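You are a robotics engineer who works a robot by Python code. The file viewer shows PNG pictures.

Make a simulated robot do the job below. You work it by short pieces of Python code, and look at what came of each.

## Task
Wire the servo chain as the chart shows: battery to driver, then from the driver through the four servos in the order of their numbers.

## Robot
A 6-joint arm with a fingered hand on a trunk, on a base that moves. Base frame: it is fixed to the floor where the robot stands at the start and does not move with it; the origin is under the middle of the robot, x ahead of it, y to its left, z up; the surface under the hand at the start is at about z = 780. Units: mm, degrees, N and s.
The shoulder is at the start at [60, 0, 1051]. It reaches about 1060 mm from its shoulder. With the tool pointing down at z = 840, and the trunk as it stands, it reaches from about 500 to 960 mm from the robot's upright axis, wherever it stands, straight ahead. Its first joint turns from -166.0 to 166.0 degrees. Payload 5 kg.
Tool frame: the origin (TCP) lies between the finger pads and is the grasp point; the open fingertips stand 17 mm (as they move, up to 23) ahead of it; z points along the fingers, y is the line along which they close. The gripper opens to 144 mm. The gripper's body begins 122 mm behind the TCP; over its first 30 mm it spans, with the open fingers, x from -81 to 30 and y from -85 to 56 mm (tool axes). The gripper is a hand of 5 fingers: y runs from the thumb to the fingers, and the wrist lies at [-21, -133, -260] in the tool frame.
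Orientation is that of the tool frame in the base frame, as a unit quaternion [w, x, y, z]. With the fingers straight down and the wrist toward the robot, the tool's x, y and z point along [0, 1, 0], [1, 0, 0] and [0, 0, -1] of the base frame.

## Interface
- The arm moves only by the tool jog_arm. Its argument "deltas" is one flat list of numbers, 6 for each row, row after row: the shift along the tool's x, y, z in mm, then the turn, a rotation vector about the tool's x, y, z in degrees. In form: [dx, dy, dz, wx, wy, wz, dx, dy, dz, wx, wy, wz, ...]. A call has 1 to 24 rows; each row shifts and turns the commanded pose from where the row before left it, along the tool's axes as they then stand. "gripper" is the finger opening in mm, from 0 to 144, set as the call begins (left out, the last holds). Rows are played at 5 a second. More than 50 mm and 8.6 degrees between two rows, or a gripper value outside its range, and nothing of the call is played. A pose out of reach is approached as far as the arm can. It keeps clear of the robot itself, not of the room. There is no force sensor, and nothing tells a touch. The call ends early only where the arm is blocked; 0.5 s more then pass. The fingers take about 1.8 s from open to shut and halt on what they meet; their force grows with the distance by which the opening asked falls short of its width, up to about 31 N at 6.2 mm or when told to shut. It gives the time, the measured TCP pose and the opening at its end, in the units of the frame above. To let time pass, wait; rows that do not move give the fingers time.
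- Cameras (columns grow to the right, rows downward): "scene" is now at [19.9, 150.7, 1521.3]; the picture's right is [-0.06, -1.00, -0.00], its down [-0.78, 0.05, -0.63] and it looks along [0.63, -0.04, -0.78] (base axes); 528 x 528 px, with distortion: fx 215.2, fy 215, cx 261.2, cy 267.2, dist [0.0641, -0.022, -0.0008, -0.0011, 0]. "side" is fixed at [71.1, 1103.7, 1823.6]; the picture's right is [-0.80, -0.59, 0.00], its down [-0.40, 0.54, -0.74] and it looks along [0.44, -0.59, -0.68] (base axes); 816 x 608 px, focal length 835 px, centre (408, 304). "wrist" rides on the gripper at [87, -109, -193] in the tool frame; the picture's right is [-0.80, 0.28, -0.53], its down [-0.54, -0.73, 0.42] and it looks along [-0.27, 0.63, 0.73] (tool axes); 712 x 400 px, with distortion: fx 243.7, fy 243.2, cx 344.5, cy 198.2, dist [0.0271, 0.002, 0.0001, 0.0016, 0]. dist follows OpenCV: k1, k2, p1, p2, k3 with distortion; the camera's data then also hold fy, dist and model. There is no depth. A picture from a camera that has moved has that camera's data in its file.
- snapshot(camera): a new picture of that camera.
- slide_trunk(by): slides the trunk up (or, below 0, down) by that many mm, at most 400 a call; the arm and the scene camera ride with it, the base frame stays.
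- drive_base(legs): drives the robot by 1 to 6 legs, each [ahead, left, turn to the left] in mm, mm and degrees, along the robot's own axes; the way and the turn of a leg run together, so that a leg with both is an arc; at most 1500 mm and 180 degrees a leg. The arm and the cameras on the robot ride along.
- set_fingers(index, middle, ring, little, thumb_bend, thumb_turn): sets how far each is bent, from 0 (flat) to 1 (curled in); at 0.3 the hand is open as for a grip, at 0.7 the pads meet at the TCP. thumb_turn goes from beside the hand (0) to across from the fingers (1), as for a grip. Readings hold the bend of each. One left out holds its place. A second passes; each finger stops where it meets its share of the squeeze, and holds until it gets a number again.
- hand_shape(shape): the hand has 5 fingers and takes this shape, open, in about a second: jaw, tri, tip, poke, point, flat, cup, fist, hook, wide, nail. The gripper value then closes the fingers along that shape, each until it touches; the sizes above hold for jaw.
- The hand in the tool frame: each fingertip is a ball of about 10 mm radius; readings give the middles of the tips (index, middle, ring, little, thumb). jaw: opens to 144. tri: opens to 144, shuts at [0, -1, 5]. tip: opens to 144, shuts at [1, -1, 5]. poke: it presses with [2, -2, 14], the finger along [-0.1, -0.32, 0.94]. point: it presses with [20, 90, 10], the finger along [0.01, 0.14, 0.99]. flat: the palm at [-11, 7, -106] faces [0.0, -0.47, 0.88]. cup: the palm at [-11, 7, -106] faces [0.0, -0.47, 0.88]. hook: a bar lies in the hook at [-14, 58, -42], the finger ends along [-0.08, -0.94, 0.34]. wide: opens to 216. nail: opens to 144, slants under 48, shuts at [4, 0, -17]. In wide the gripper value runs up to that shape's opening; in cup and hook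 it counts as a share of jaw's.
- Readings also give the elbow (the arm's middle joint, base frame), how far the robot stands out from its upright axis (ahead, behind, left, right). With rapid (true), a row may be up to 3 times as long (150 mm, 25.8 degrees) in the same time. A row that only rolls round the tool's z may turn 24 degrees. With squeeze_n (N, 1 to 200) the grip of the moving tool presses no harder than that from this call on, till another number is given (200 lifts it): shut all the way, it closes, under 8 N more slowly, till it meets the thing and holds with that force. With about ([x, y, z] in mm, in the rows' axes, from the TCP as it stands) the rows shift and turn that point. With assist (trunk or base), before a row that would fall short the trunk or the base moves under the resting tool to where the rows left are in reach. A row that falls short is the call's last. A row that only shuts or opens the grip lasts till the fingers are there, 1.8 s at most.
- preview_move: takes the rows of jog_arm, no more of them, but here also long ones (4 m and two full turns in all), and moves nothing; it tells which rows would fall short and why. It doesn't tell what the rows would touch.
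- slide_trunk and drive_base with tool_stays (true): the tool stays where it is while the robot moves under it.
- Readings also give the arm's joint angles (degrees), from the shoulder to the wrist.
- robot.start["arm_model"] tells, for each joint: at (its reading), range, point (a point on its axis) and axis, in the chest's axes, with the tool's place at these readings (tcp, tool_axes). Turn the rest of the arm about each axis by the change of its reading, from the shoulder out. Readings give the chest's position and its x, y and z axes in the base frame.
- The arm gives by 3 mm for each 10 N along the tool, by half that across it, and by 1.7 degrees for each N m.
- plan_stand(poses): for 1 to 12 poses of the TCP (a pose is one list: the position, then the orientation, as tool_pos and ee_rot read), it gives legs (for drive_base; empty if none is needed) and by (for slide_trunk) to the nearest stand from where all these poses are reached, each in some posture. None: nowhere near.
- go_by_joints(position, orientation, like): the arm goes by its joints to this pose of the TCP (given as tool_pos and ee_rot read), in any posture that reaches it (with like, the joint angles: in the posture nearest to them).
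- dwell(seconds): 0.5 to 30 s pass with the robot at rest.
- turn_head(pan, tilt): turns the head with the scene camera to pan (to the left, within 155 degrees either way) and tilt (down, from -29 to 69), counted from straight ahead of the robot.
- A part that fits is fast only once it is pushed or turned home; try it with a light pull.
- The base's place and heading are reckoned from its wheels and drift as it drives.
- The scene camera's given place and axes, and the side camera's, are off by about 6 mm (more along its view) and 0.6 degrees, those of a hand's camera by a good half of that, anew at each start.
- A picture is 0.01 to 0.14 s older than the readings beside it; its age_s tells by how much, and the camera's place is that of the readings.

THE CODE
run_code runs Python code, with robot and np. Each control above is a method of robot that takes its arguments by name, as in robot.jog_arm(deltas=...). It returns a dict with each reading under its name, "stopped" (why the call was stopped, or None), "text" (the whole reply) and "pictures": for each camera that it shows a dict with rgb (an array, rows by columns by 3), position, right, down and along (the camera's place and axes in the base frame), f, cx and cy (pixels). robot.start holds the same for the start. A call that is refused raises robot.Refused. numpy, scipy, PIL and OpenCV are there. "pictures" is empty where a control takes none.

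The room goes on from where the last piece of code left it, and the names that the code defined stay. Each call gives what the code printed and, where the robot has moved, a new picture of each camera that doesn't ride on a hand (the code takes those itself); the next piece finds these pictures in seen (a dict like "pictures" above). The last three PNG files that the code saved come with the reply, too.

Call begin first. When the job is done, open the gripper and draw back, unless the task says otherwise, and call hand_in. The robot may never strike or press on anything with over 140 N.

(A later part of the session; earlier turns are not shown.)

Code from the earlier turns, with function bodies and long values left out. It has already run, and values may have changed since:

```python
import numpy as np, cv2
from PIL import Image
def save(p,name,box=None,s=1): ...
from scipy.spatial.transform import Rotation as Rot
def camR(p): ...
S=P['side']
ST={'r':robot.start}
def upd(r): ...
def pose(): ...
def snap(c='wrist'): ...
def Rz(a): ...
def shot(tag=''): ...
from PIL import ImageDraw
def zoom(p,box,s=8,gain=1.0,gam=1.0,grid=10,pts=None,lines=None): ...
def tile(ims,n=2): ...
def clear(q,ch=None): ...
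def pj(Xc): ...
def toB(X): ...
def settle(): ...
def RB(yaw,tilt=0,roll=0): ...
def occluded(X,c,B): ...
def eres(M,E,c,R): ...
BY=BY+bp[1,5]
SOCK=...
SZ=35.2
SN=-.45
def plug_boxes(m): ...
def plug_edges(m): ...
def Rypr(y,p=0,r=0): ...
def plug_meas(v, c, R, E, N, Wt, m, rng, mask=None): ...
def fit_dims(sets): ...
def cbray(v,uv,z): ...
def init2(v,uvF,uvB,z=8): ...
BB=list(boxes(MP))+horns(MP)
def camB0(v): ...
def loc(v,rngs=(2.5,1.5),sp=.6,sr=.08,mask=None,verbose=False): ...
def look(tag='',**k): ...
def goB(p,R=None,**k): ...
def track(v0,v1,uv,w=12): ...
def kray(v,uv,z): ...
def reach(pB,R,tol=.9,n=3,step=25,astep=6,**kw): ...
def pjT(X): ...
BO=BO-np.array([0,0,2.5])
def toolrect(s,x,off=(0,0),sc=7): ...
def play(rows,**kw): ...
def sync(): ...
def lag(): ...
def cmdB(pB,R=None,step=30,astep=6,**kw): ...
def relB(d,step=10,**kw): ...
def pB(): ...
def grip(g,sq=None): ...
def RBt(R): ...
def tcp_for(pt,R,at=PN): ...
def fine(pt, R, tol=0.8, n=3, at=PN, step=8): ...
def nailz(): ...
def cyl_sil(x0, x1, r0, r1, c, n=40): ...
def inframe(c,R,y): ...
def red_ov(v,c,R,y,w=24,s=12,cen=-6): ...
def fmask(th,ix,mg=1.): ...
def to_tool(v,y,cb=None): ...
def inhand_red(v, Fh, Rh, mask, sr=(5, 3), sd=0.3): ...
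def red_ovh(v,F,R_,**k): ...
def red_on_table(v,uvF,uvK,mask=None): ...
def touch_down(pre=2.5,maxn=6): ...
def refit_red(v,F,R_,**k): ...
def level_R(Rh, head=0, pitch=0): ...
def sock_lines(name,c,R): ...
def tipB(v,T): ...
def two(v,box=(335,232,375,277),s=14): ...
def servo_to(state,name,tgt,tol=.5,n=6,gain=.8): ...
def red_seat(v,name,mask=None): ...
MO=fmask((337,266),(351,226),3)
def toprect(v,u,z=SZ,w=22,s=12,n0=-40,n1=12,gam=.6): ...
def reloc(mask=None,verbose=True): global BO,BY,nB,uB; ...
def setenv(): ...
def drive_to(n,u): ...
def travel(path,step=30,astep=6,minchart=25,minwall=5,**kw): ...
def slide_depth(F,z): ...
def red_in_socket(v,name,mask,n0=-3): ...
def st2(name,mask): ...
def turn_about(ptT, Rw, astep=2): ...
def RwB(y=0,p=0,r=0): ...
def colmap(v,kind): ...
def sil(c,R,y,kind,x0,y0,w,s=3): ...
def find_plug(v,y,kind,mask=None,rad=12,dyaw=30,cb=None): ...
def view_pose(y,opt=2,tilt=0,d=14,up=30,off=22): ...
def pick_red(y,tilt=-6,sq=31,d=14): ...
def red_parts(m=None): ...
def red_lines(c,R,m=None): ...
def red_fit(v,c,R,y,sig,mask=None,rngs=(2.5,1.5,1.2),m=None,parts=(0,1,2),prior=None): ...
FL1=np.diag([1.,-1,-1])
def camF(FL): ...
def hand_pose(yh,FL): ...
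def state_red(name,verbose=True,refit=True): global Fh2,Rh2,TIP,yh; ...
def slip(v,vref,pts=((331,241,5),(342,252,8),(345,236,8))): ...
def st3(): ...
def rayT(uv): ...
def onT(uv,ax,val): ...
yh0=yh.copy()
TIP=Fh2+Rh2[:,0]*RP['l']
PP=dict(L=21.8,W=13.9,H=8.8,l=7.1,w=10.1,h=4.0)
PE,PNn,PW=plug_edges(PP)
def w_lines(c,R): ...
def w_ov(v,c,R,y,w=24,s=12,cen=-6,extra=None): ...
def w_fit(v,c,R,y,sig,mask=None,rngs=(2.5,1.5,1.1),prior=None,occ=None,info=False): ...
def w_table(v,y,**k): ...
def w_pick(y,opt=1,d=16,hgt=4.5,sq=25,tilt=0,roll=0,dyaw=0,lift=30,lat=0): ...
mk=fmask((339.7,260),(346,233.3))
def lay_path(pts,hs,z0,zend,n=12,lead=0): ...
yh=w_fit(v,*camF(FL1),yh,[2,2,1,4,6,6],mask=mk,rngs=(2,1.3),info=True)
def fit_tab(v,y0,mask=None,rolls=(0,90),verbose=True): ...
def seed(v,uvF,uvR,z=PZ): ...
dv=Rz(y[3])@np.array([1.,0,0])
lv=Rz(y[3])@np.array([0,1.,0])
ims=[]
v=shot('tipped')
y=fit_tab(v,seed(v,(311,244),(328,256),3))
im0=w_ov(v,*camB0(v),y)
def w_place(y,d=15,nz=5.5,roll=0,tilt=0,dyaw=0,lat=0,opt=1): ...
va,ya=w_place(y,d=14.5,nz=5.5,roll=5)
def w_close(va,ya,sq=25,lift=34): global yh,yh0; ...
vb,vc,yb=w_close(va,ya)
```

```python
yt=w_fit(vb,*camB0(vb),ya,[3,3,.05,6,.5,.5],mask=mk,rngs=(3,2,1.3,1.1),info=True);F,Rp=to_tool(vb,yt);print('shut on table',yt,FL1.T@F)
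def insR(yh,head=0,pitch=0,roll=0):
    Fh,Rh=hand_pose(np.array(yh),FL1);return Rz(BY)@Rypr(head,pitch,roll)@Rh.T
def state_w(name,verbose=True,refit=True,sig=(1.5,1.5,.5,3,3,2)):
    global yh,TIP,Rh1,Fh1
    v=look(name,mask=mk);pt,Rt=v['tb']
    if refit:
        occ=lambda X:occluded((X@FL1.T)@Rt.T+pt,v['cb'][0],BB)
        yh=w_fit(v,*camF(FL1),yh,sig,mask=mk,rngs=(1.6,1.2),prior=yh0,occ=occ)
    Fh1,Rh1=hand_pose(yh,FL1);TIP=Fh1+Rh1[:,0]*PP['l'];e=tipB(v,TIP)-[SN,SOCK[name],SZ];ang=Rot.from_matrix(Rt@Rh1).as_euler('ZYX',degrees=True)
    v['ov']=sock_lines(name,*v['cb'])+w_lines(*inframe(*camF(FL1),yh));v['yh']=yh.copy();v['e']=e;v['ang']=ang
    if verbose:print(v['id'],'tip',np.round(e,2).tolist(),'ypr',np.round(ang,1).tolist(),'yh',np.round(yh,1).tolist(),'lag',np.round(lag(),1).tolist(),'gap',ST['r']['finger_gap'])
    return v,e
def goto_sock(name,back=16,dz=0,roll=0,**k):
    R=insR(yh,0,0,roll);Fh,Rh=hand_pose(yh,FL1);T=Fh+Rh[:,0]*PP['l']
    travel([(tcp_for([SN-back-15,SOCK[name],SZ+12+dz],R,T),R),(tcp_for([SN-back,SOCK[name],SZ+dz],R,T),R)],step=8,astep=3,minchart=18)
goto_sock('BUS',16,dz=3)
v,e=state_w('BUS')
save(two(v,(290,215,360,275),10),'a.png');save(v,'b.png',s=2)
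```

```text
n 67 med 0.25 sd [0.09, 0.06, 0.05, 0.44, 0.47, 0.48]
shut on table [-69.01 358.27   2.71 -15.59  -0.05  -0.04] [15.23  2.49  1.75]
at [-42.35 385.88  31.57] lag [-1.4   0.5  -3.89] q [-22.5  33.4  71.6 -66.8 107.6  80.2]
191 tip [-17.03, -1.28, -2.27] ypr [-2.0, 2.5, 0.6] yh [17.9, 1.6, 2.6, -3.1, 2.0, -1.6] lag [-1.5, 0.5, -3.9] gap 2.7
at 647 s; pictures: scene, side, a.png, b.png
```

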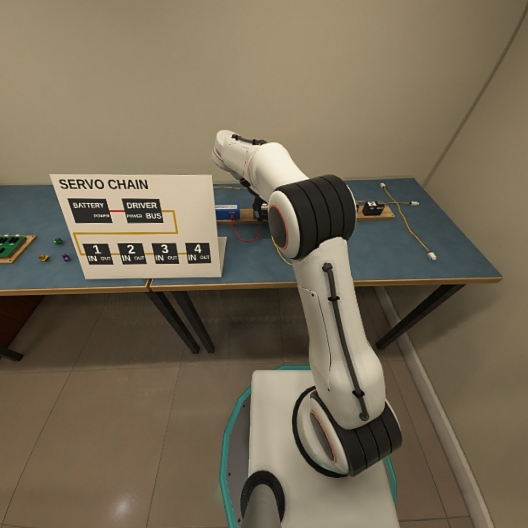

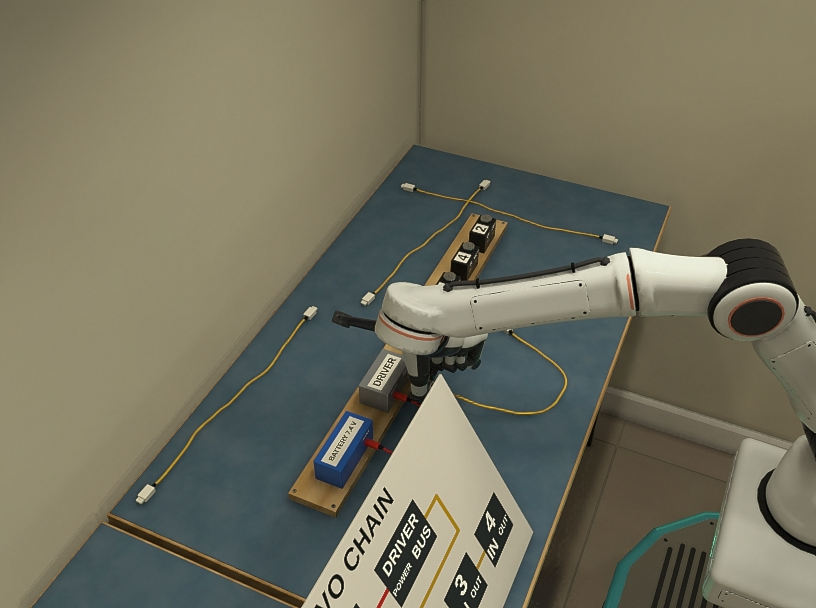

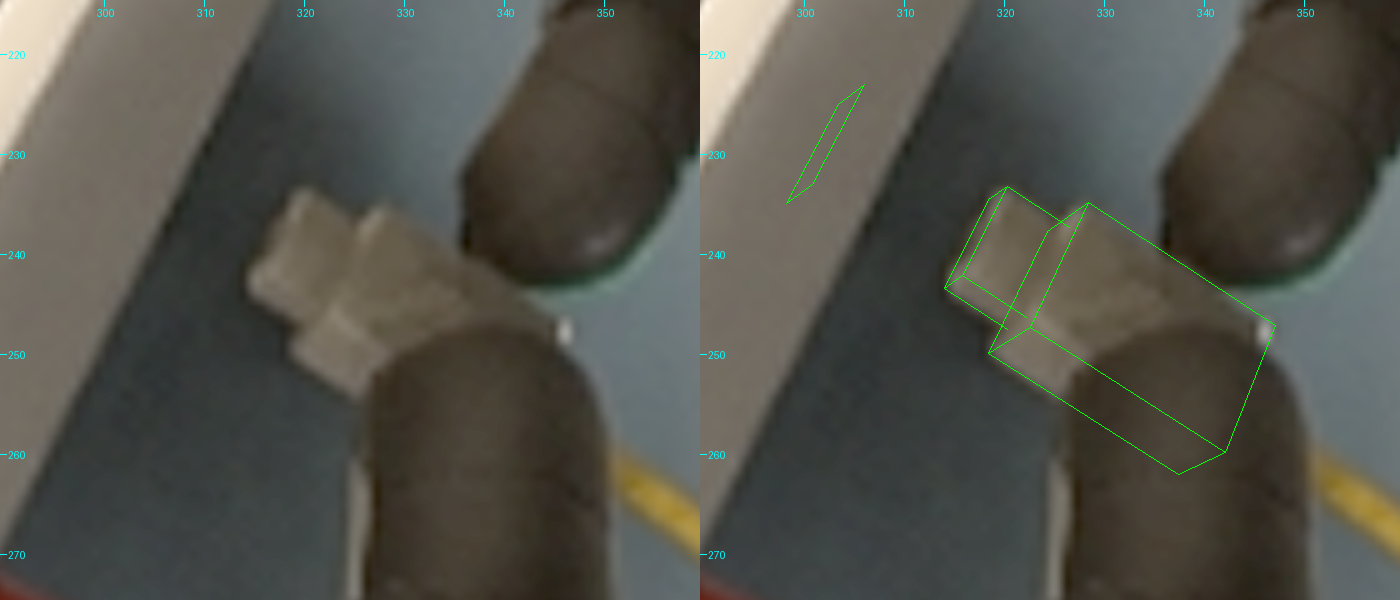

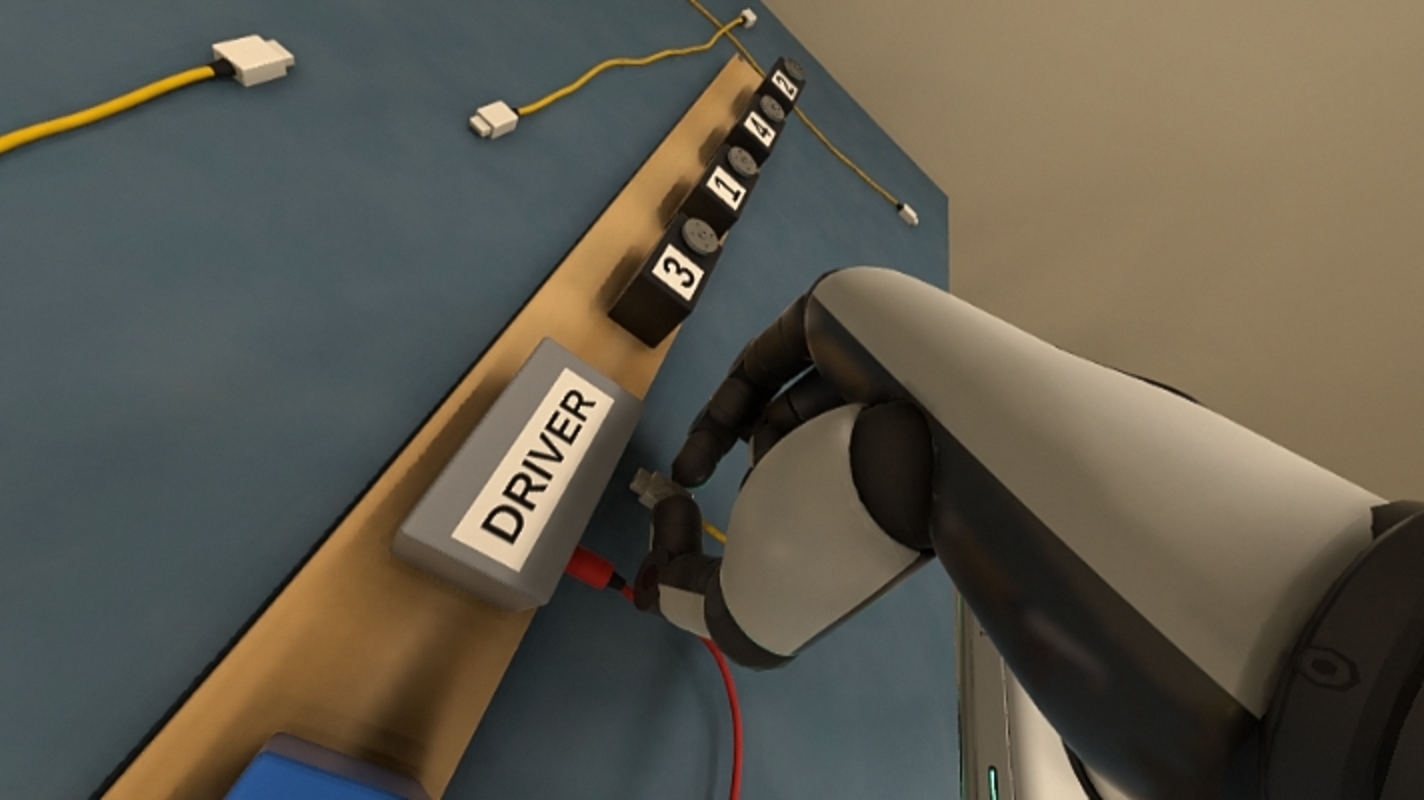

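```python
F,Rp=to_tool(va,ya);y0=np.r_[FL1.T@F,Rot.from_matrix(FL1.T@Rp).as_euler('ZYX',degrees=True)]
for nm,x,yy,m_ in (('open',va,y0,MO),('open mk',va,y0,mk),('shut',vb,np.r_[15.3,2.5,1.75,3,0,-5],mk),('lift',vc,yh0,mk),('now',v,yh,mk)):
    for sg in ([5,5,5,6,.5,.5],[5,5,5,6,6,6]):
        z=w_fit(x,*camF(FL1),yy,sg,mask=m_,rngs=(2,1.3,1.1),info=True);print(nm,z)
print(y0)
```

```text
n 82 med 0.08 sd [0.27, 0.4, 0.7, 0.42, 0.47, 0.47]
open [18.18  0.18  3.52  0.11 -0.06 -4.95]
  n 80 med 0.08 sd [0.34, 0.55, 0.96, 0.73, 1.23, 1.46]
open [18.32  0.45  4.02  0.58 -1.11 -4.84]
  n 66 med 0.11 sd [0.32, 0.49, 0.87, 0.54, 0.47, 0.48]
open mk [18.22  0.29  3.7  -0.06 -0.04 -4.98]
  n 65 med 0.12 sd [0.37, 0.6, 1.05, 0.79, 1.27, 1.56]
open mk [18.37  0.57  4.21  0.49 -1.08 -5.07]
  n 67 med 0.20 sd [0.37, 0.56, 1.01, 0.47, 0.48, 0.48]
shut [15.96  3.64  3.83  3.25 -0.12 -5.02]
  n 66 med 0.17 sd [0.45, 0.7, 1.27, 0.85, 1.48, 1.81]
shut [16.34  4.34  5.12  4.65 -2.89 -6.41]
  n 57 med 0.12 sd [0.37, 0.58, 1.06, 0.53, 0.48, 0.49]
lift [17.06  1.15  1.72 -1.19 -0.27 -2.16]
  n 66 med 0.15 sd [0.42, 0.69, 1.25, 1.03, 1.84, 1.75]
lift [16.86  0.4   0.38 -5.13  7.52  5.79]
  n 59 med 0.24 sd [0.39, 0.6, 1.09, 0.5, 0.48, 0.49]
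now [17.47  0.99  1.48 -3.44  2.21 -1.53]
  n 62 med 0.27 sd [0.43, 0.69, 1.26, 1.0, 1.77, 2.58]
now [17.33  0.55  0.69 -5.16  6.    2.65]
[18.13  0.1   3.38  0.06  0.05 -5.  ]
at 647 s; pictures: none, as the robot has not moved
```

```python
yh0=np.array([17.7,1.4,2.3,-2.5,1.,-2.]);yh=w_fit(v,*camF(FL1),yh0,[2,2,.05,4,.3,.3],mask=mk,rngs=(1.6,1.2));yh0=yh.copy();print(yh)
v,e=state_w('BUS',refit=False)
def square(v,k=1.,off=(0,0,0)):
    a=v['ang']-np.array(off);turn_about(TIP,RwB(*(-k*a)))
square(v)
v,e=servo_to(state_w,'BUS',[-12,0,0],tol=.6);vref=v
v,e=state_w('BUS');im0=two(v,(300,220,360,270),10)
v,e=servo_to(state_w,'BUS',[-2.5,0,0],tol=.4)
save(np.vstack([im0,two(v,(300,220,360,270),10)]),'a.png');save(zoom(v,(260,220,380,340),6,gam=.6),'b.png')
```

```text
[17.74  1.42  2.3  -2.42  1.1  -1.98]
192 tip [-17.13, -1.39, -2.49] ypr [-1.3, 1.5, 0.2] yh [17.7, 1.4, 2.3, -2.4, 1.1, -2.0] lag [-1.5, 0.5, -3.9] gap 3.2
193 tip [-17.29, -0.72, -1.72] ypr [-0.0, 0.4, 0.1] yh [17.7, 1.4, 2.3, -2.4, 1.1, -2.0] lag [-1.7, 0.8, -3.5] gap 3.1
194 tip [-12.66, -0.13, 1.27] ypr [0.0, 0.3, 0.2] yh [17.7, 1.4, 2.3, -2.4, 1.1, -2.0] lag [-2.7, -1.2, -0.2] gap 0.0
195 tip [-11.85, 0.68, 0.08] ypr [0.0, 0.3, 0.1] yh [17.7, 1.4, 2.3, -2.4, 1.1, -2.0] lag [-2.8, 1.9, -1.4] gap 0.0
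196 tip [-11.96, -0.44, 0.16] ypr [0.0, 0.3, 0.1] yh [17.7, 1.4, 2.3, -2.4, 1.1, -2.0] lag [-2.6, 0.1, -1.9] gap 0.0
197 tip [-11.81, 1.14, -0.12] ypr [2.0, 1.6, 0.4] yh [18.0, 2.7, 2.2, -0.5, 2.5, -1.7] lag [-2.6, 0.1, -1.9] gap 0.0
198 tip [-11.79, 1.45, 0.38] ypr [2.0, 1.7, 0.4] yh [18.0, 2.7, 2.2, -0.5, 2.5, -1.7] lag [-2.6, 0.0, -1.9] gap 0.0
199 tip [-2.13, -0.43, -0.25] ypr [2.0, 1.7, 0.4] yh [18.0, 2.7, 2.2, -0.5, 2.5, -1.7] lag [-2.0, 0.5, -1.6] gap 0.0
200 tip [-2.15, -0.45, -0.27] ypr [2.0, 1.7, 0.4] yh [18.0, 2.7, 2.2, -0.5, 2.5, -1.7] lag [-1.7, 0.2, -1.8] gap 0.0
201 tip [-2.24, 0.37, -0.28] ypr [2.0, 1.7, 0.4] yh [18.0, 2.7, 2.2, -0.5, 2.5, -1.7] lag [-1.1, -0.1, -2.1] gap 0.0
at 660 s; pictures: scene, side, a.png, b.png
```

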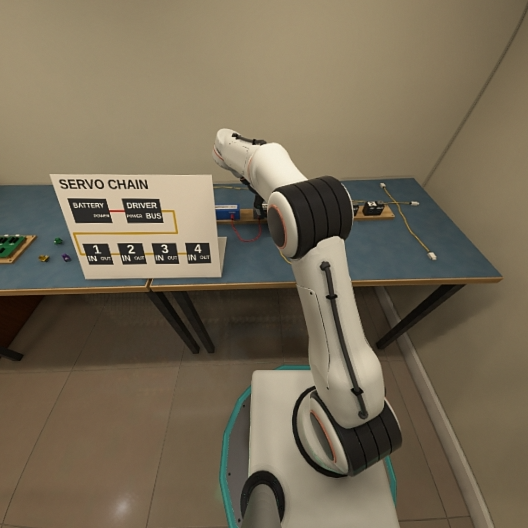

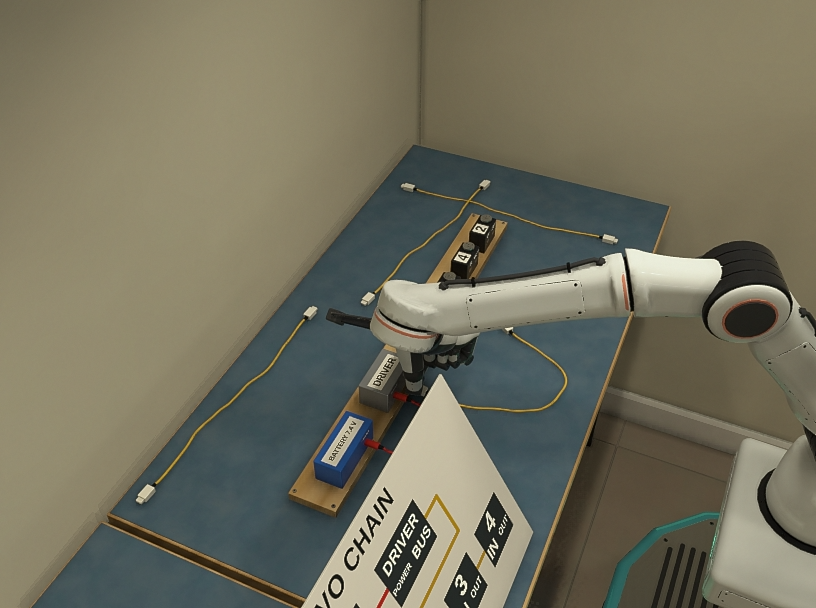

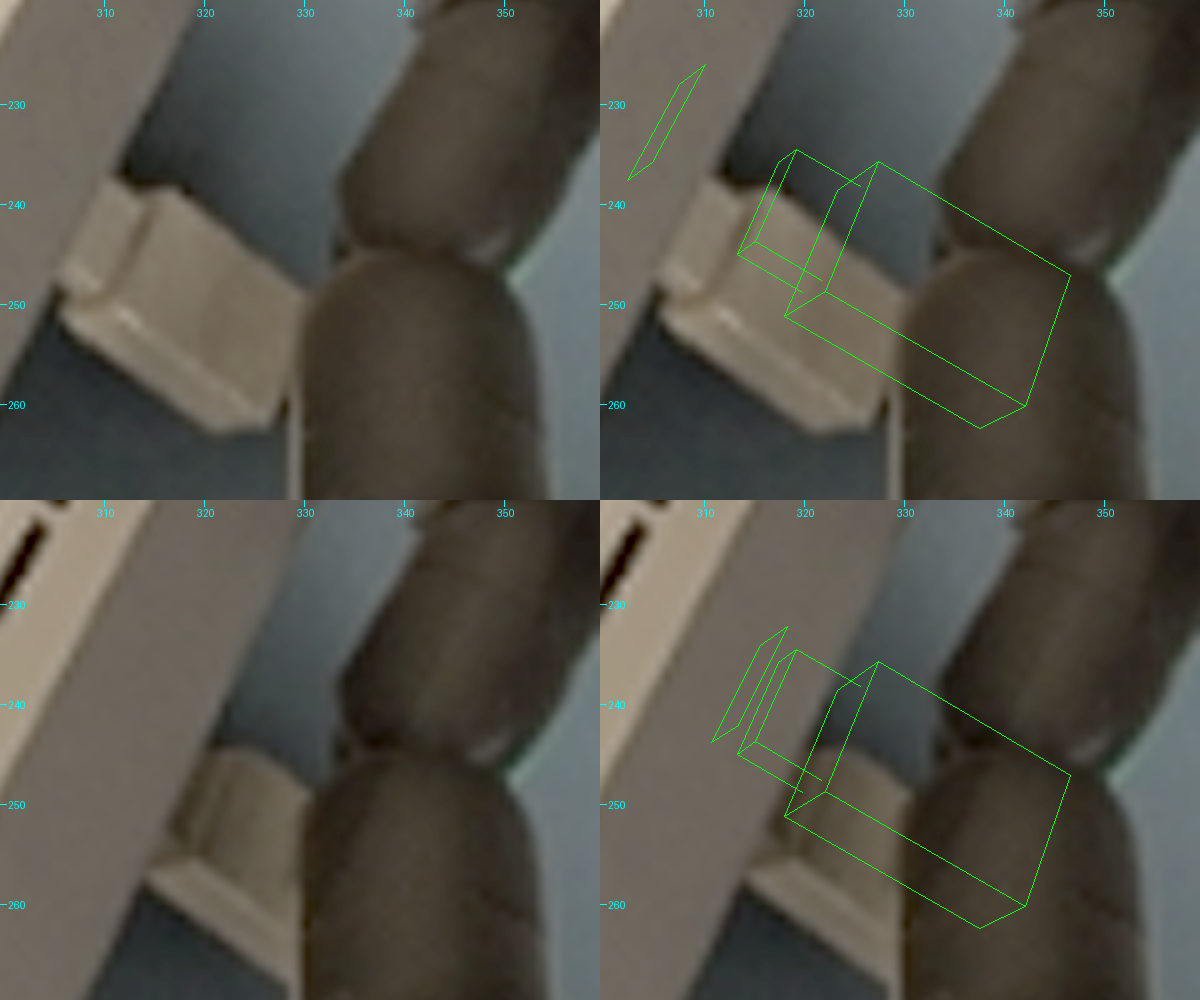

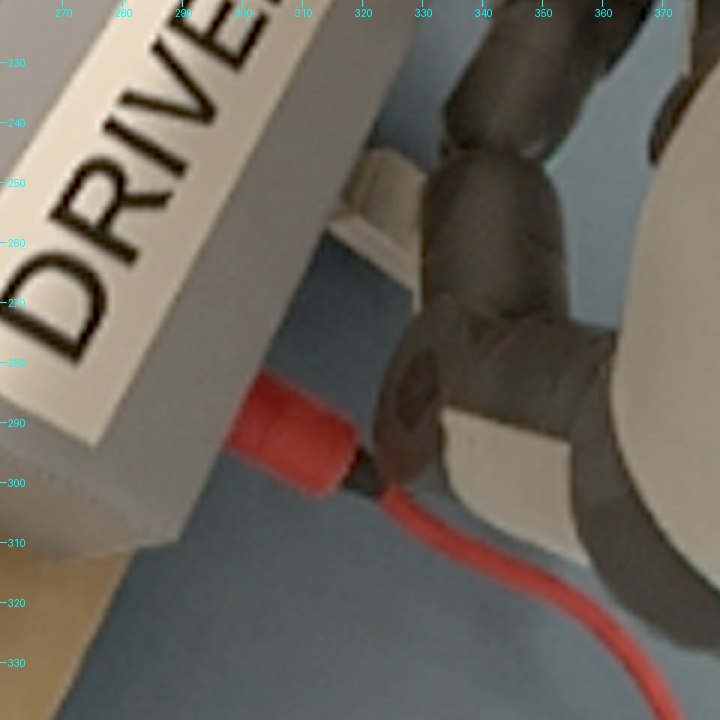

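```python
relB([-25,0,12],step=6);settle();grip(26)
travel([((-45,345,45),RB(-90))],step=8,astep=3)
v=look('fell',mask=MO,verbose=True)
save(v,'a.png',s=2);save(zoom(v,(240,230,340,330),8,gam=.6),'b.png')
```

```text
at [-47.57 343.6   43.17] lag [-2.57 -1.4  -1.83] q [-20.   30.9  74.5 -68.9 107.   79.8]
loc 812 med 0.29 [1.06, -0.14, -1.24, -0.0, -0.03, 0.01] tcp [-45.85, 343.58, 42.17]
at 668 s; pictures: scene, side, a.png, b.png
```

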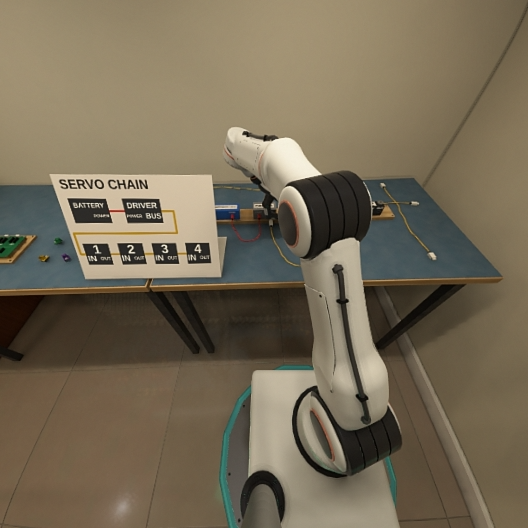

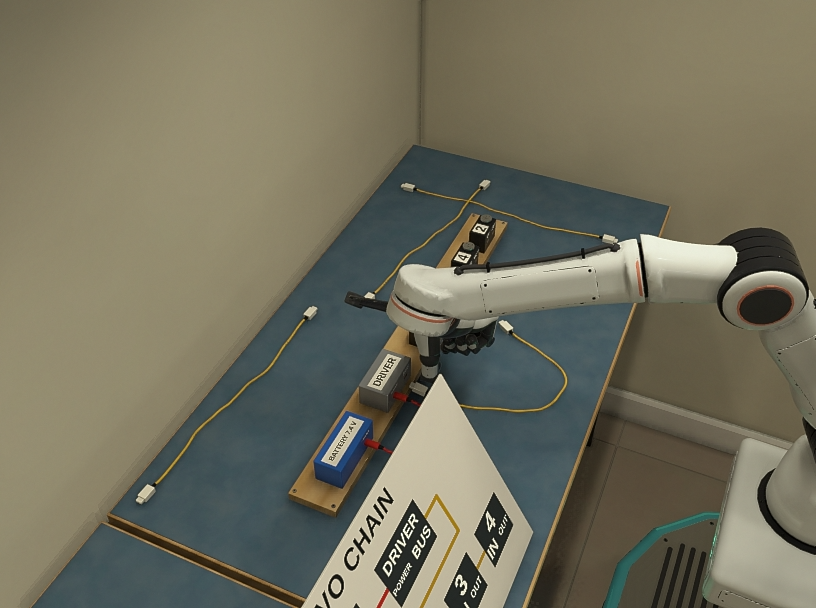

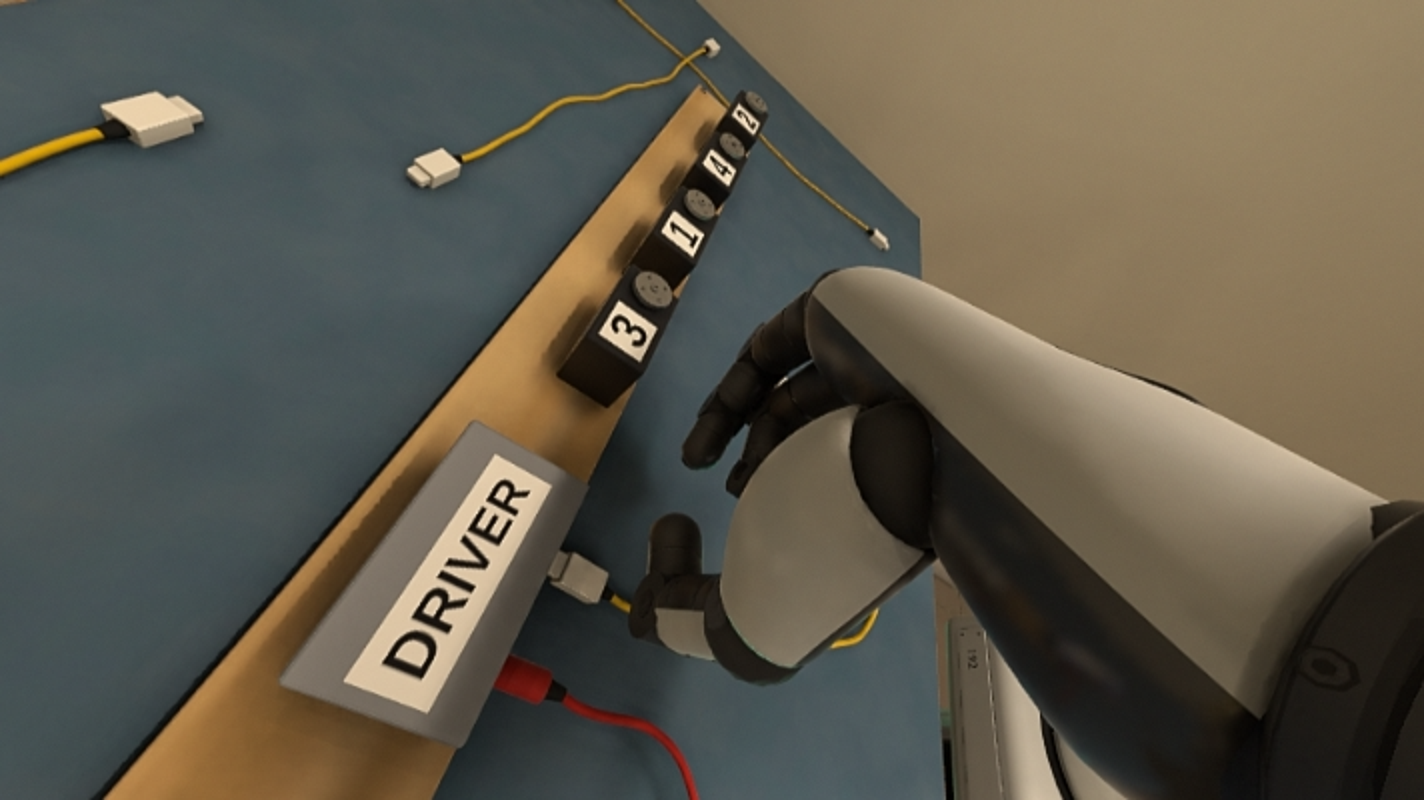

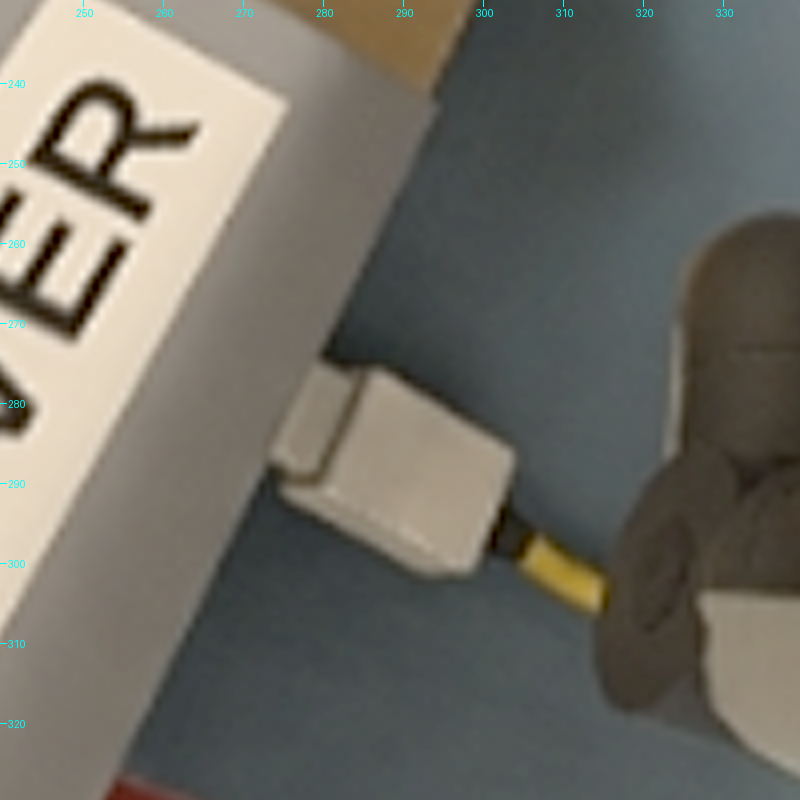

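```python
def fit_free(v,y0,sig,mask=None,starts=None,cb=None):
    mask=MO if mask is None else mask;c,R=cb or v['cb'];res=[]
    for s_ in starts or [np.zeros(6)]:
        yy=w_fit(v,c,R,np.array(y0)+s_,sig,mask=mask,rngs=(3,2,1.3,1.1),occ=lambda X:occluded(X,c,BB))
        M=plug_meas(v,*inframe(c,R,yy),PE,PNn,PW,PP,1.1,mask=mask)
        if M is None:continue
        e=abs(eres(M,PE,*inframe(c,R,yy)));res.append(((e<.35).sum(),len(e),yy))
    res.sort(key=lambda t:-t[0]);return res
a=kray(v,(281,283),14);print(a)
res=fit_free(v,[a[0],a[1],14,0,-25,0],[4,4,3,8,12,12],starts=[np.array([0,0,0,0,p_,r_]) for p_ in(-10,0,10) for r_ in(-15,0,15)])
for r_ in res[:4]:print(r_)
save(w_ov(v,*v['cb'],res[0][2]),'a.png')
def rectify(v,z,n0,n1,u0,u1,s=3,gam=.7,cb=None):
    c,R=cb or v['cb'];U,Nn=np.meshgrid(np.arange(u1,u0,-1/s),np.arange(n1,n0,-1/s));Xc=(np.stack([Nn,U,U*0+z],-1)-c)@R;uv=pj(Xc).astype(np.float32);uv[Xc[...,2]<20]=-10
    im=(255*(cv2.remap(v['rgb'],uv[...,0],uv[...,1],cv2.INTER_CUBIC)/255.)**gam).astype(np.uint8).copy();I=Image.fromarray(im);d=ImageDraw.Draw(I)
    for n in range(int(np.ceil(n0/50)*50),int(n1),50): d.line([(0,(n1-n)*s),(8,(n1-n)*s)],fill=(0,255,255));d.text((10,(n1-n)*s-5),str(n),fill=(0,255,255))
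    for u in range(int(np.ceil(u0/50)*50),int(u1),50): d.line([((u1-u)*s,0),((u1-u)*s,8)],fill=(0,255,255));d.text(((u1-u)*s-8,10),str(u),fill=(0,255,255))
    return np.array(I)
def siderect(s,z=0,n0=-300,n1=300,u0=-320,u1=800,sc=1.3):
    U,Nn=np.meshgrid(np.arange(u1,u0,-1/sc),np.arange(n1,n0,-1/sc));X=np.stack([Nn,U,U*0+z],-1)@Rz(BY).T+BO
    c=(X-S['position'])@camR(S);u=(S['f']*c[...,0]/c[...,2]+S['cx']).astype(np.float32);w=(S['f']*c[...,1]/c[...,2]+S['cy']).astype(np.float32)
    I=Image.fromarray(cv2.remap(s['rgb'],u,w,cv2.INTER_CUBIC));d=ImageDraw.Draw(I)
    for n in range(int(np.ceil(n0/50)*50),int(n1),50): d.line([(0,(n1-n)*sc),(8,(n1-n)*sc)],fill=(0,255,255));d.text((10,(n1-n)*sc-5),str(n),fill=(0,255,255))
    for u in range(int(np.ceil(u0/50)*50),int(u1),50): d.line([((u1-u)*sc,0),((u1-u)*sc,8)],fill=(0,255,255));d.text(((u1-u)*sc-8,10),str(u),fill=(0,255,255))
    return np.array(I)
save(rectify(v,0,-200,30,280,560),'b.png');save(siderect(snap('side')),'c.png')
```

```text
[-17.16 384.7   14.  ]
(np.int64(73), 100, array([-15.05, 385.77,  15.72,   1.83, -15.3 ,  -2.19]))
(np.int64(73), 100, array([-15.07, 385.75,  15.64,   1.81, -15.26,  -2.1 ]))
(np.int64(72), 99, array([-15.09, 385.72,  15.56,   1.8 , -15.23,  -2.  ]))
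(np.int64(65), 82, array([-16.57, 386.44,  17.86,   5.33, -26.29,  -4.16]))
at 668 s; pictures: a.png, b.png, c.png
```

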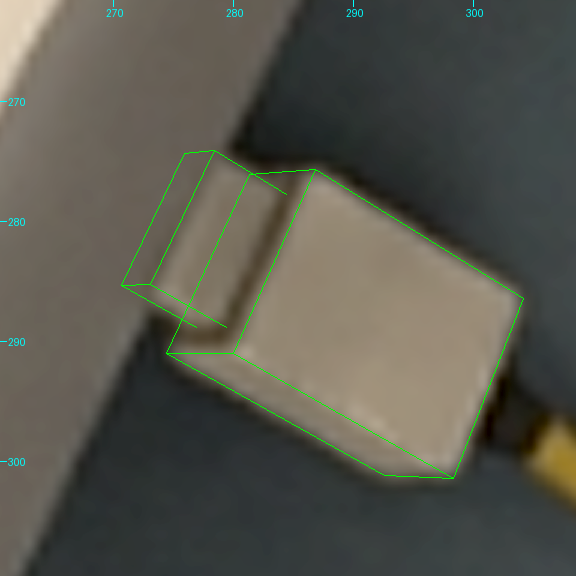

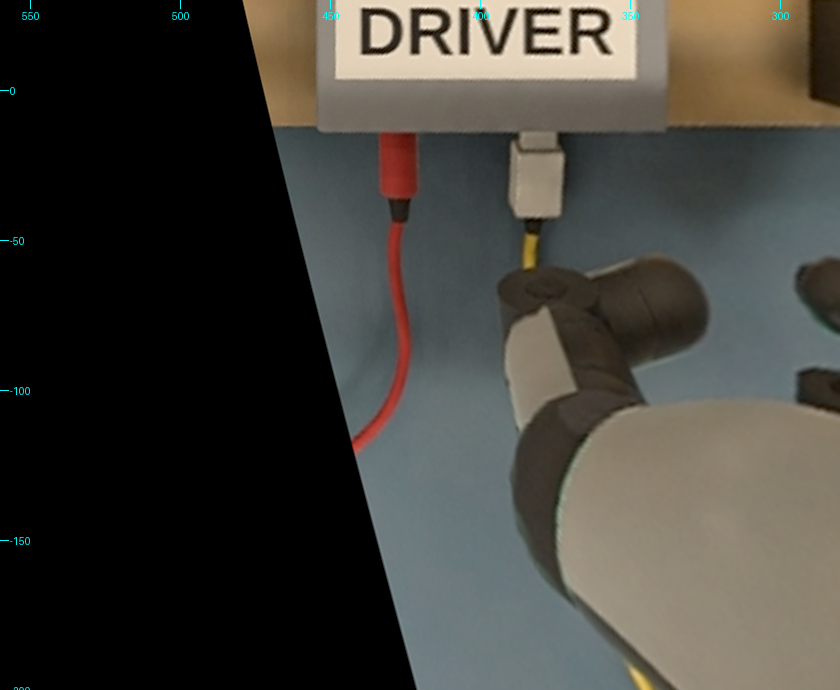

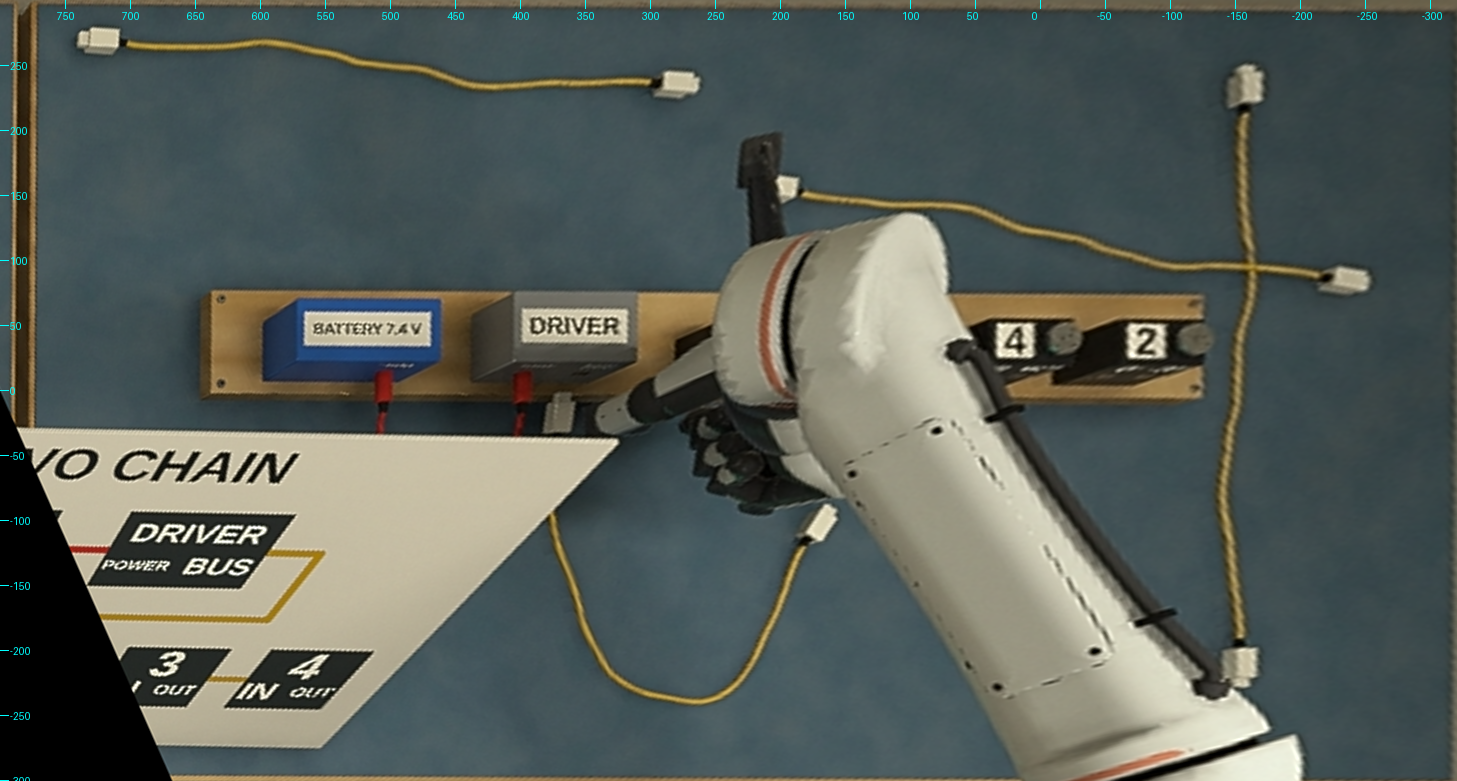

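```python
travel([((-90,330,90),RB(-90))],step=15)
r=upd(robot.hand_shape(shape='poke'));settle();print(ST['r']['fingertips'],ST['r']['finger_gap'],{k:v for k,v in ST['r'].items() if 'bend' in k})
v=shot('poke');save(v,'a.png',s=2);s=snap('side');save(zoom(s,(380,260,560,400),5,grid=20),'b.png')
```

```text
at [-92.9  329.41  88.87] lag [-2.9  -0.59 -1.13] q [-20.1  21.5  82.2 -70.  109.3  77.7]
[[2.4, 1.2, 3.9], [-13.0, -4.9, -67.0], [-36.0, -9.7, -78.2], [-52.9, -11.2, -87.7], [8.9, -4.1, -58.5]] 0.0 {'bend': [0.71, 0.93, 0.95, 0.96, 1.0, 1.0]}
at 672 s; pictures: scene, side, a.png, b.png
```

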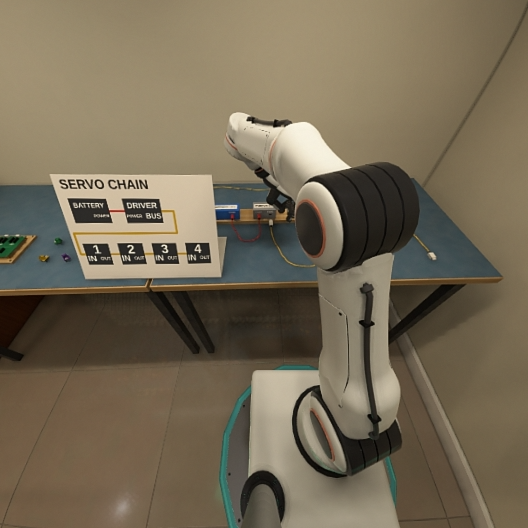

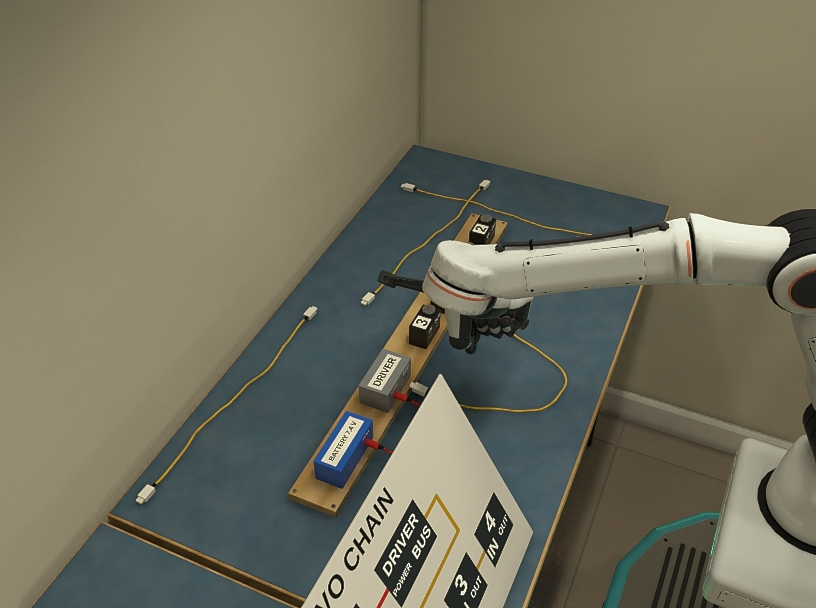

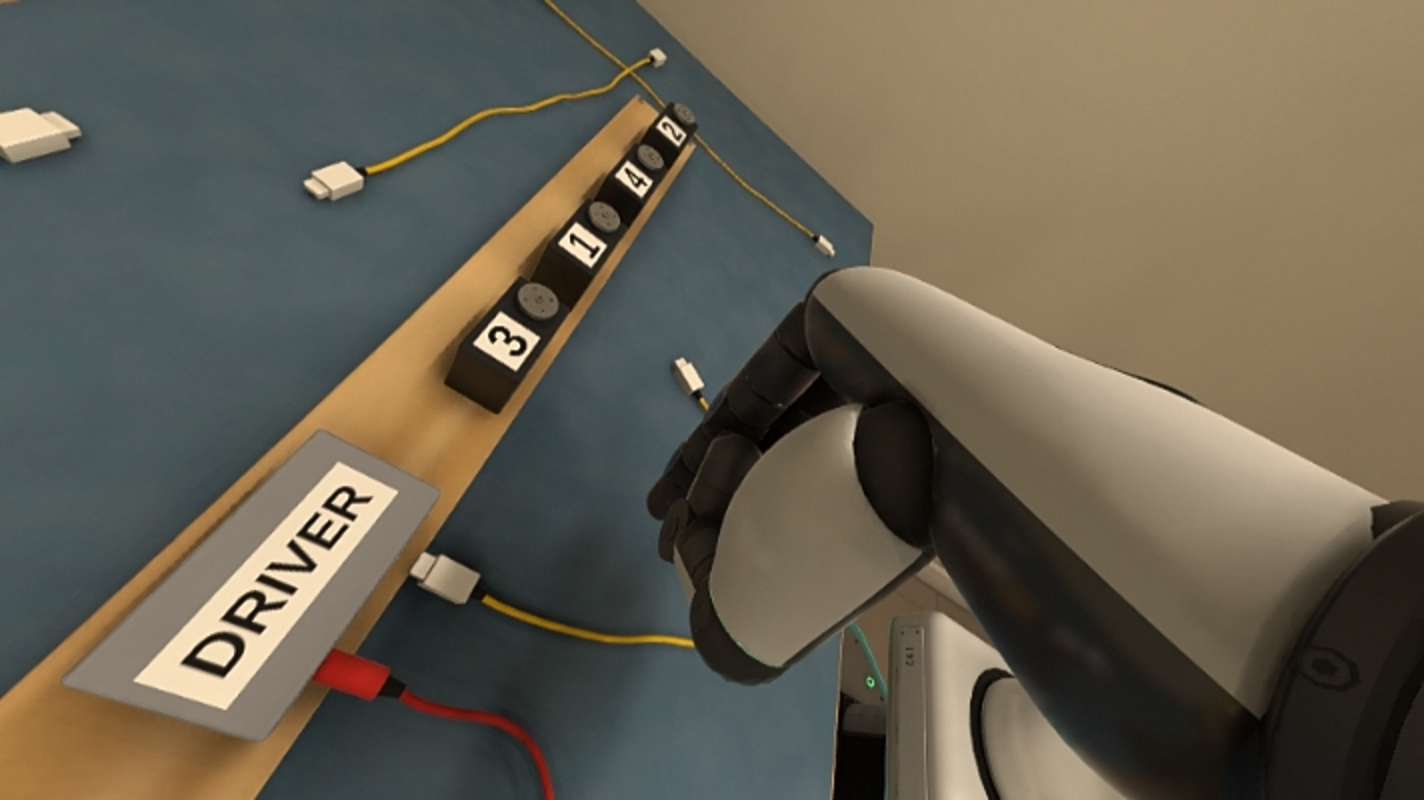

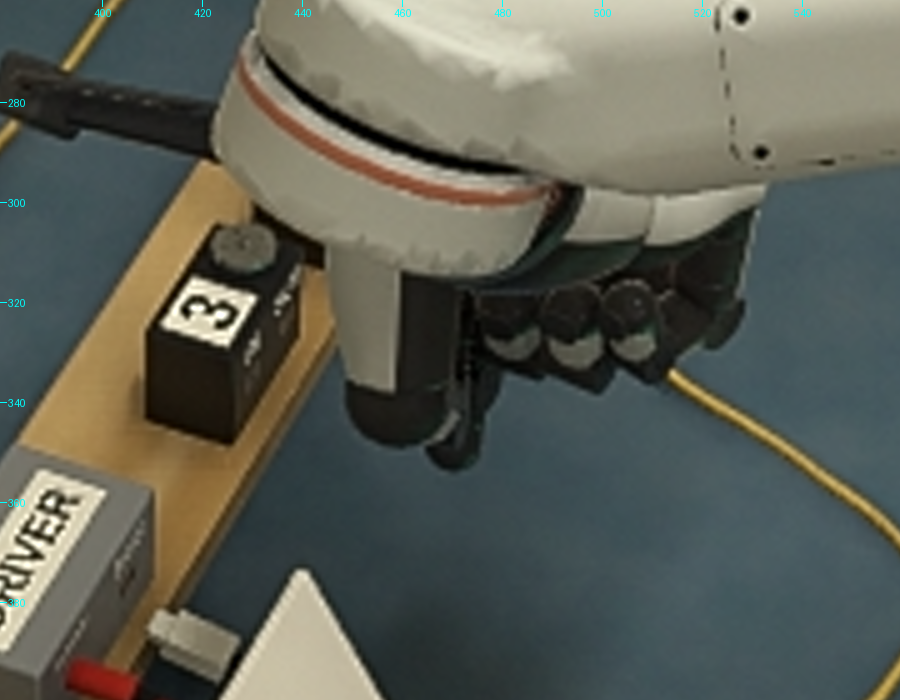

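```python
PK=np.array([2.8,1.,4.2])
Rg=RB(-90,10,10)
travel([(tcp_for([-45,380,50],Rg,PK),Rg),(tcp_for([-28,385.5,32],Rg,PK),Rg)],step=8,astep=3,minchart=18)
print(fine([-27,385.5,29],Rg,at=PK))
def pk(): p,R=pose();return toB(p+R@PK)
ims=[zoom(shot('drag'),(290,210,380,300),5,gam=.6)]
for d in ([-2,0,-4],[-5,0,-5],[-5,0,-4]):
    relB(d,step=2);settle();ims.append(zoom(shot('drag'),(290,210,380,300),5,gam=.6));print(pk(),lag())
save(tile(ims),'a.png')
```

```text
at [-33.   385.52  34.27] lag [-1.51 -0.33 -1.5 ] q [-20.5  25.5  82.3 -56.   90.   95. ]
[0.23 0.36 0.62]
[-28.5  385.43  25.62] [-1.34  0.38 -0.76]
[-33.02 385.42  20.92] [-0.85  0.37 -0.46]
[-37.49 384.69  15.72] [-0.33 -0.37 -1.66]
at 684 s; pictures: scene, side, a.png
```

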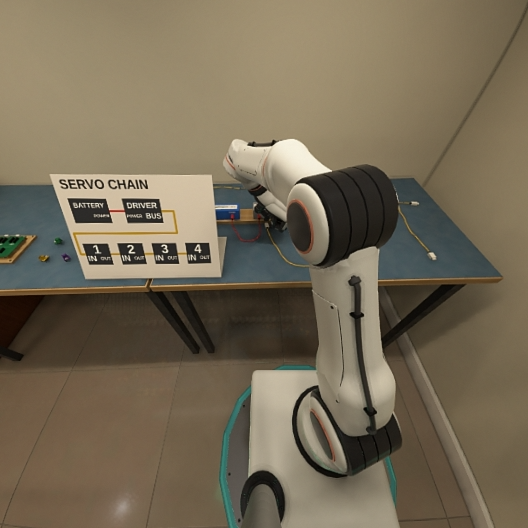

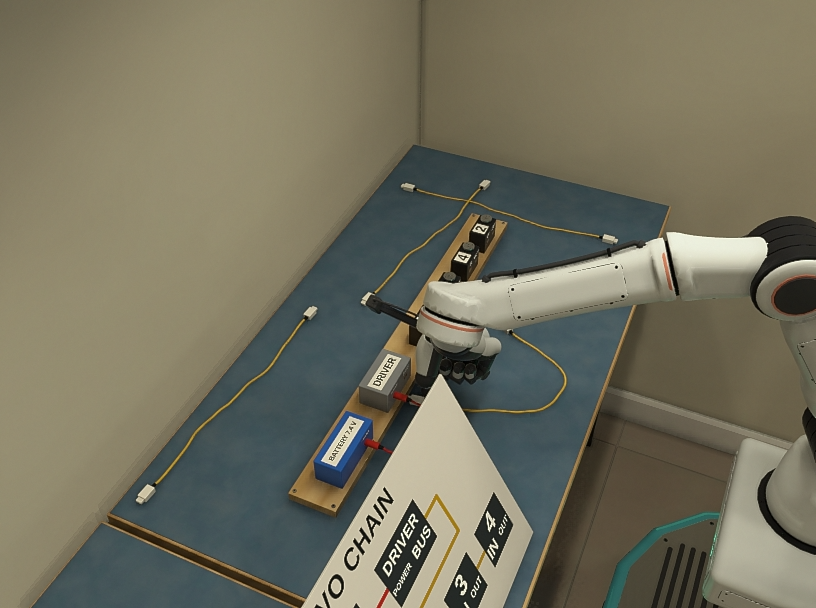

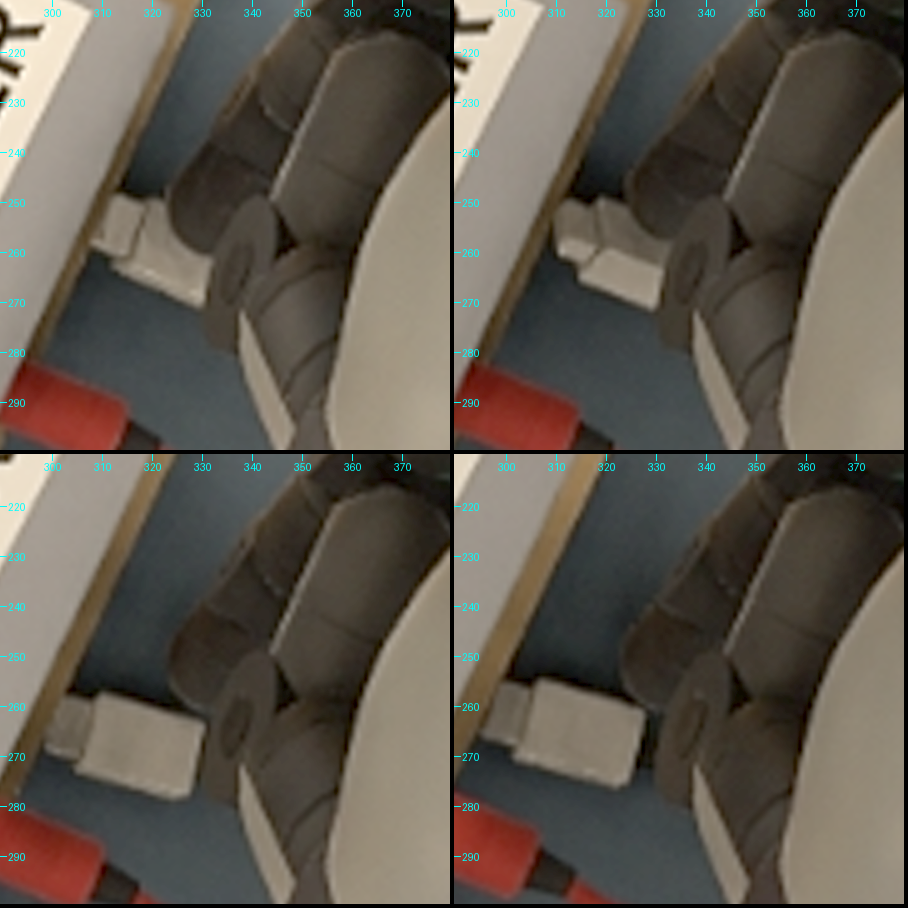

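```python
relB([-8,-8,20],step=5);settle()
MP=fmask((336,262),(334,248),mg=3);
v=look('drag2',mask=MP,verbose=True);print(ST['r']['fingertips'][0])
save(zoom(v,(260,230,350,320),9,gam=.6),'a.png')
```

```text
loc 871 med 0.38 [0.97, -0.82, -0.61, 0.12, 0.08, 0.05] tcp [-49.8, 375.73, 38.03]
[3.3, 1.6, 3.2]
at 687 s; pictures: scene, side, a.png
```

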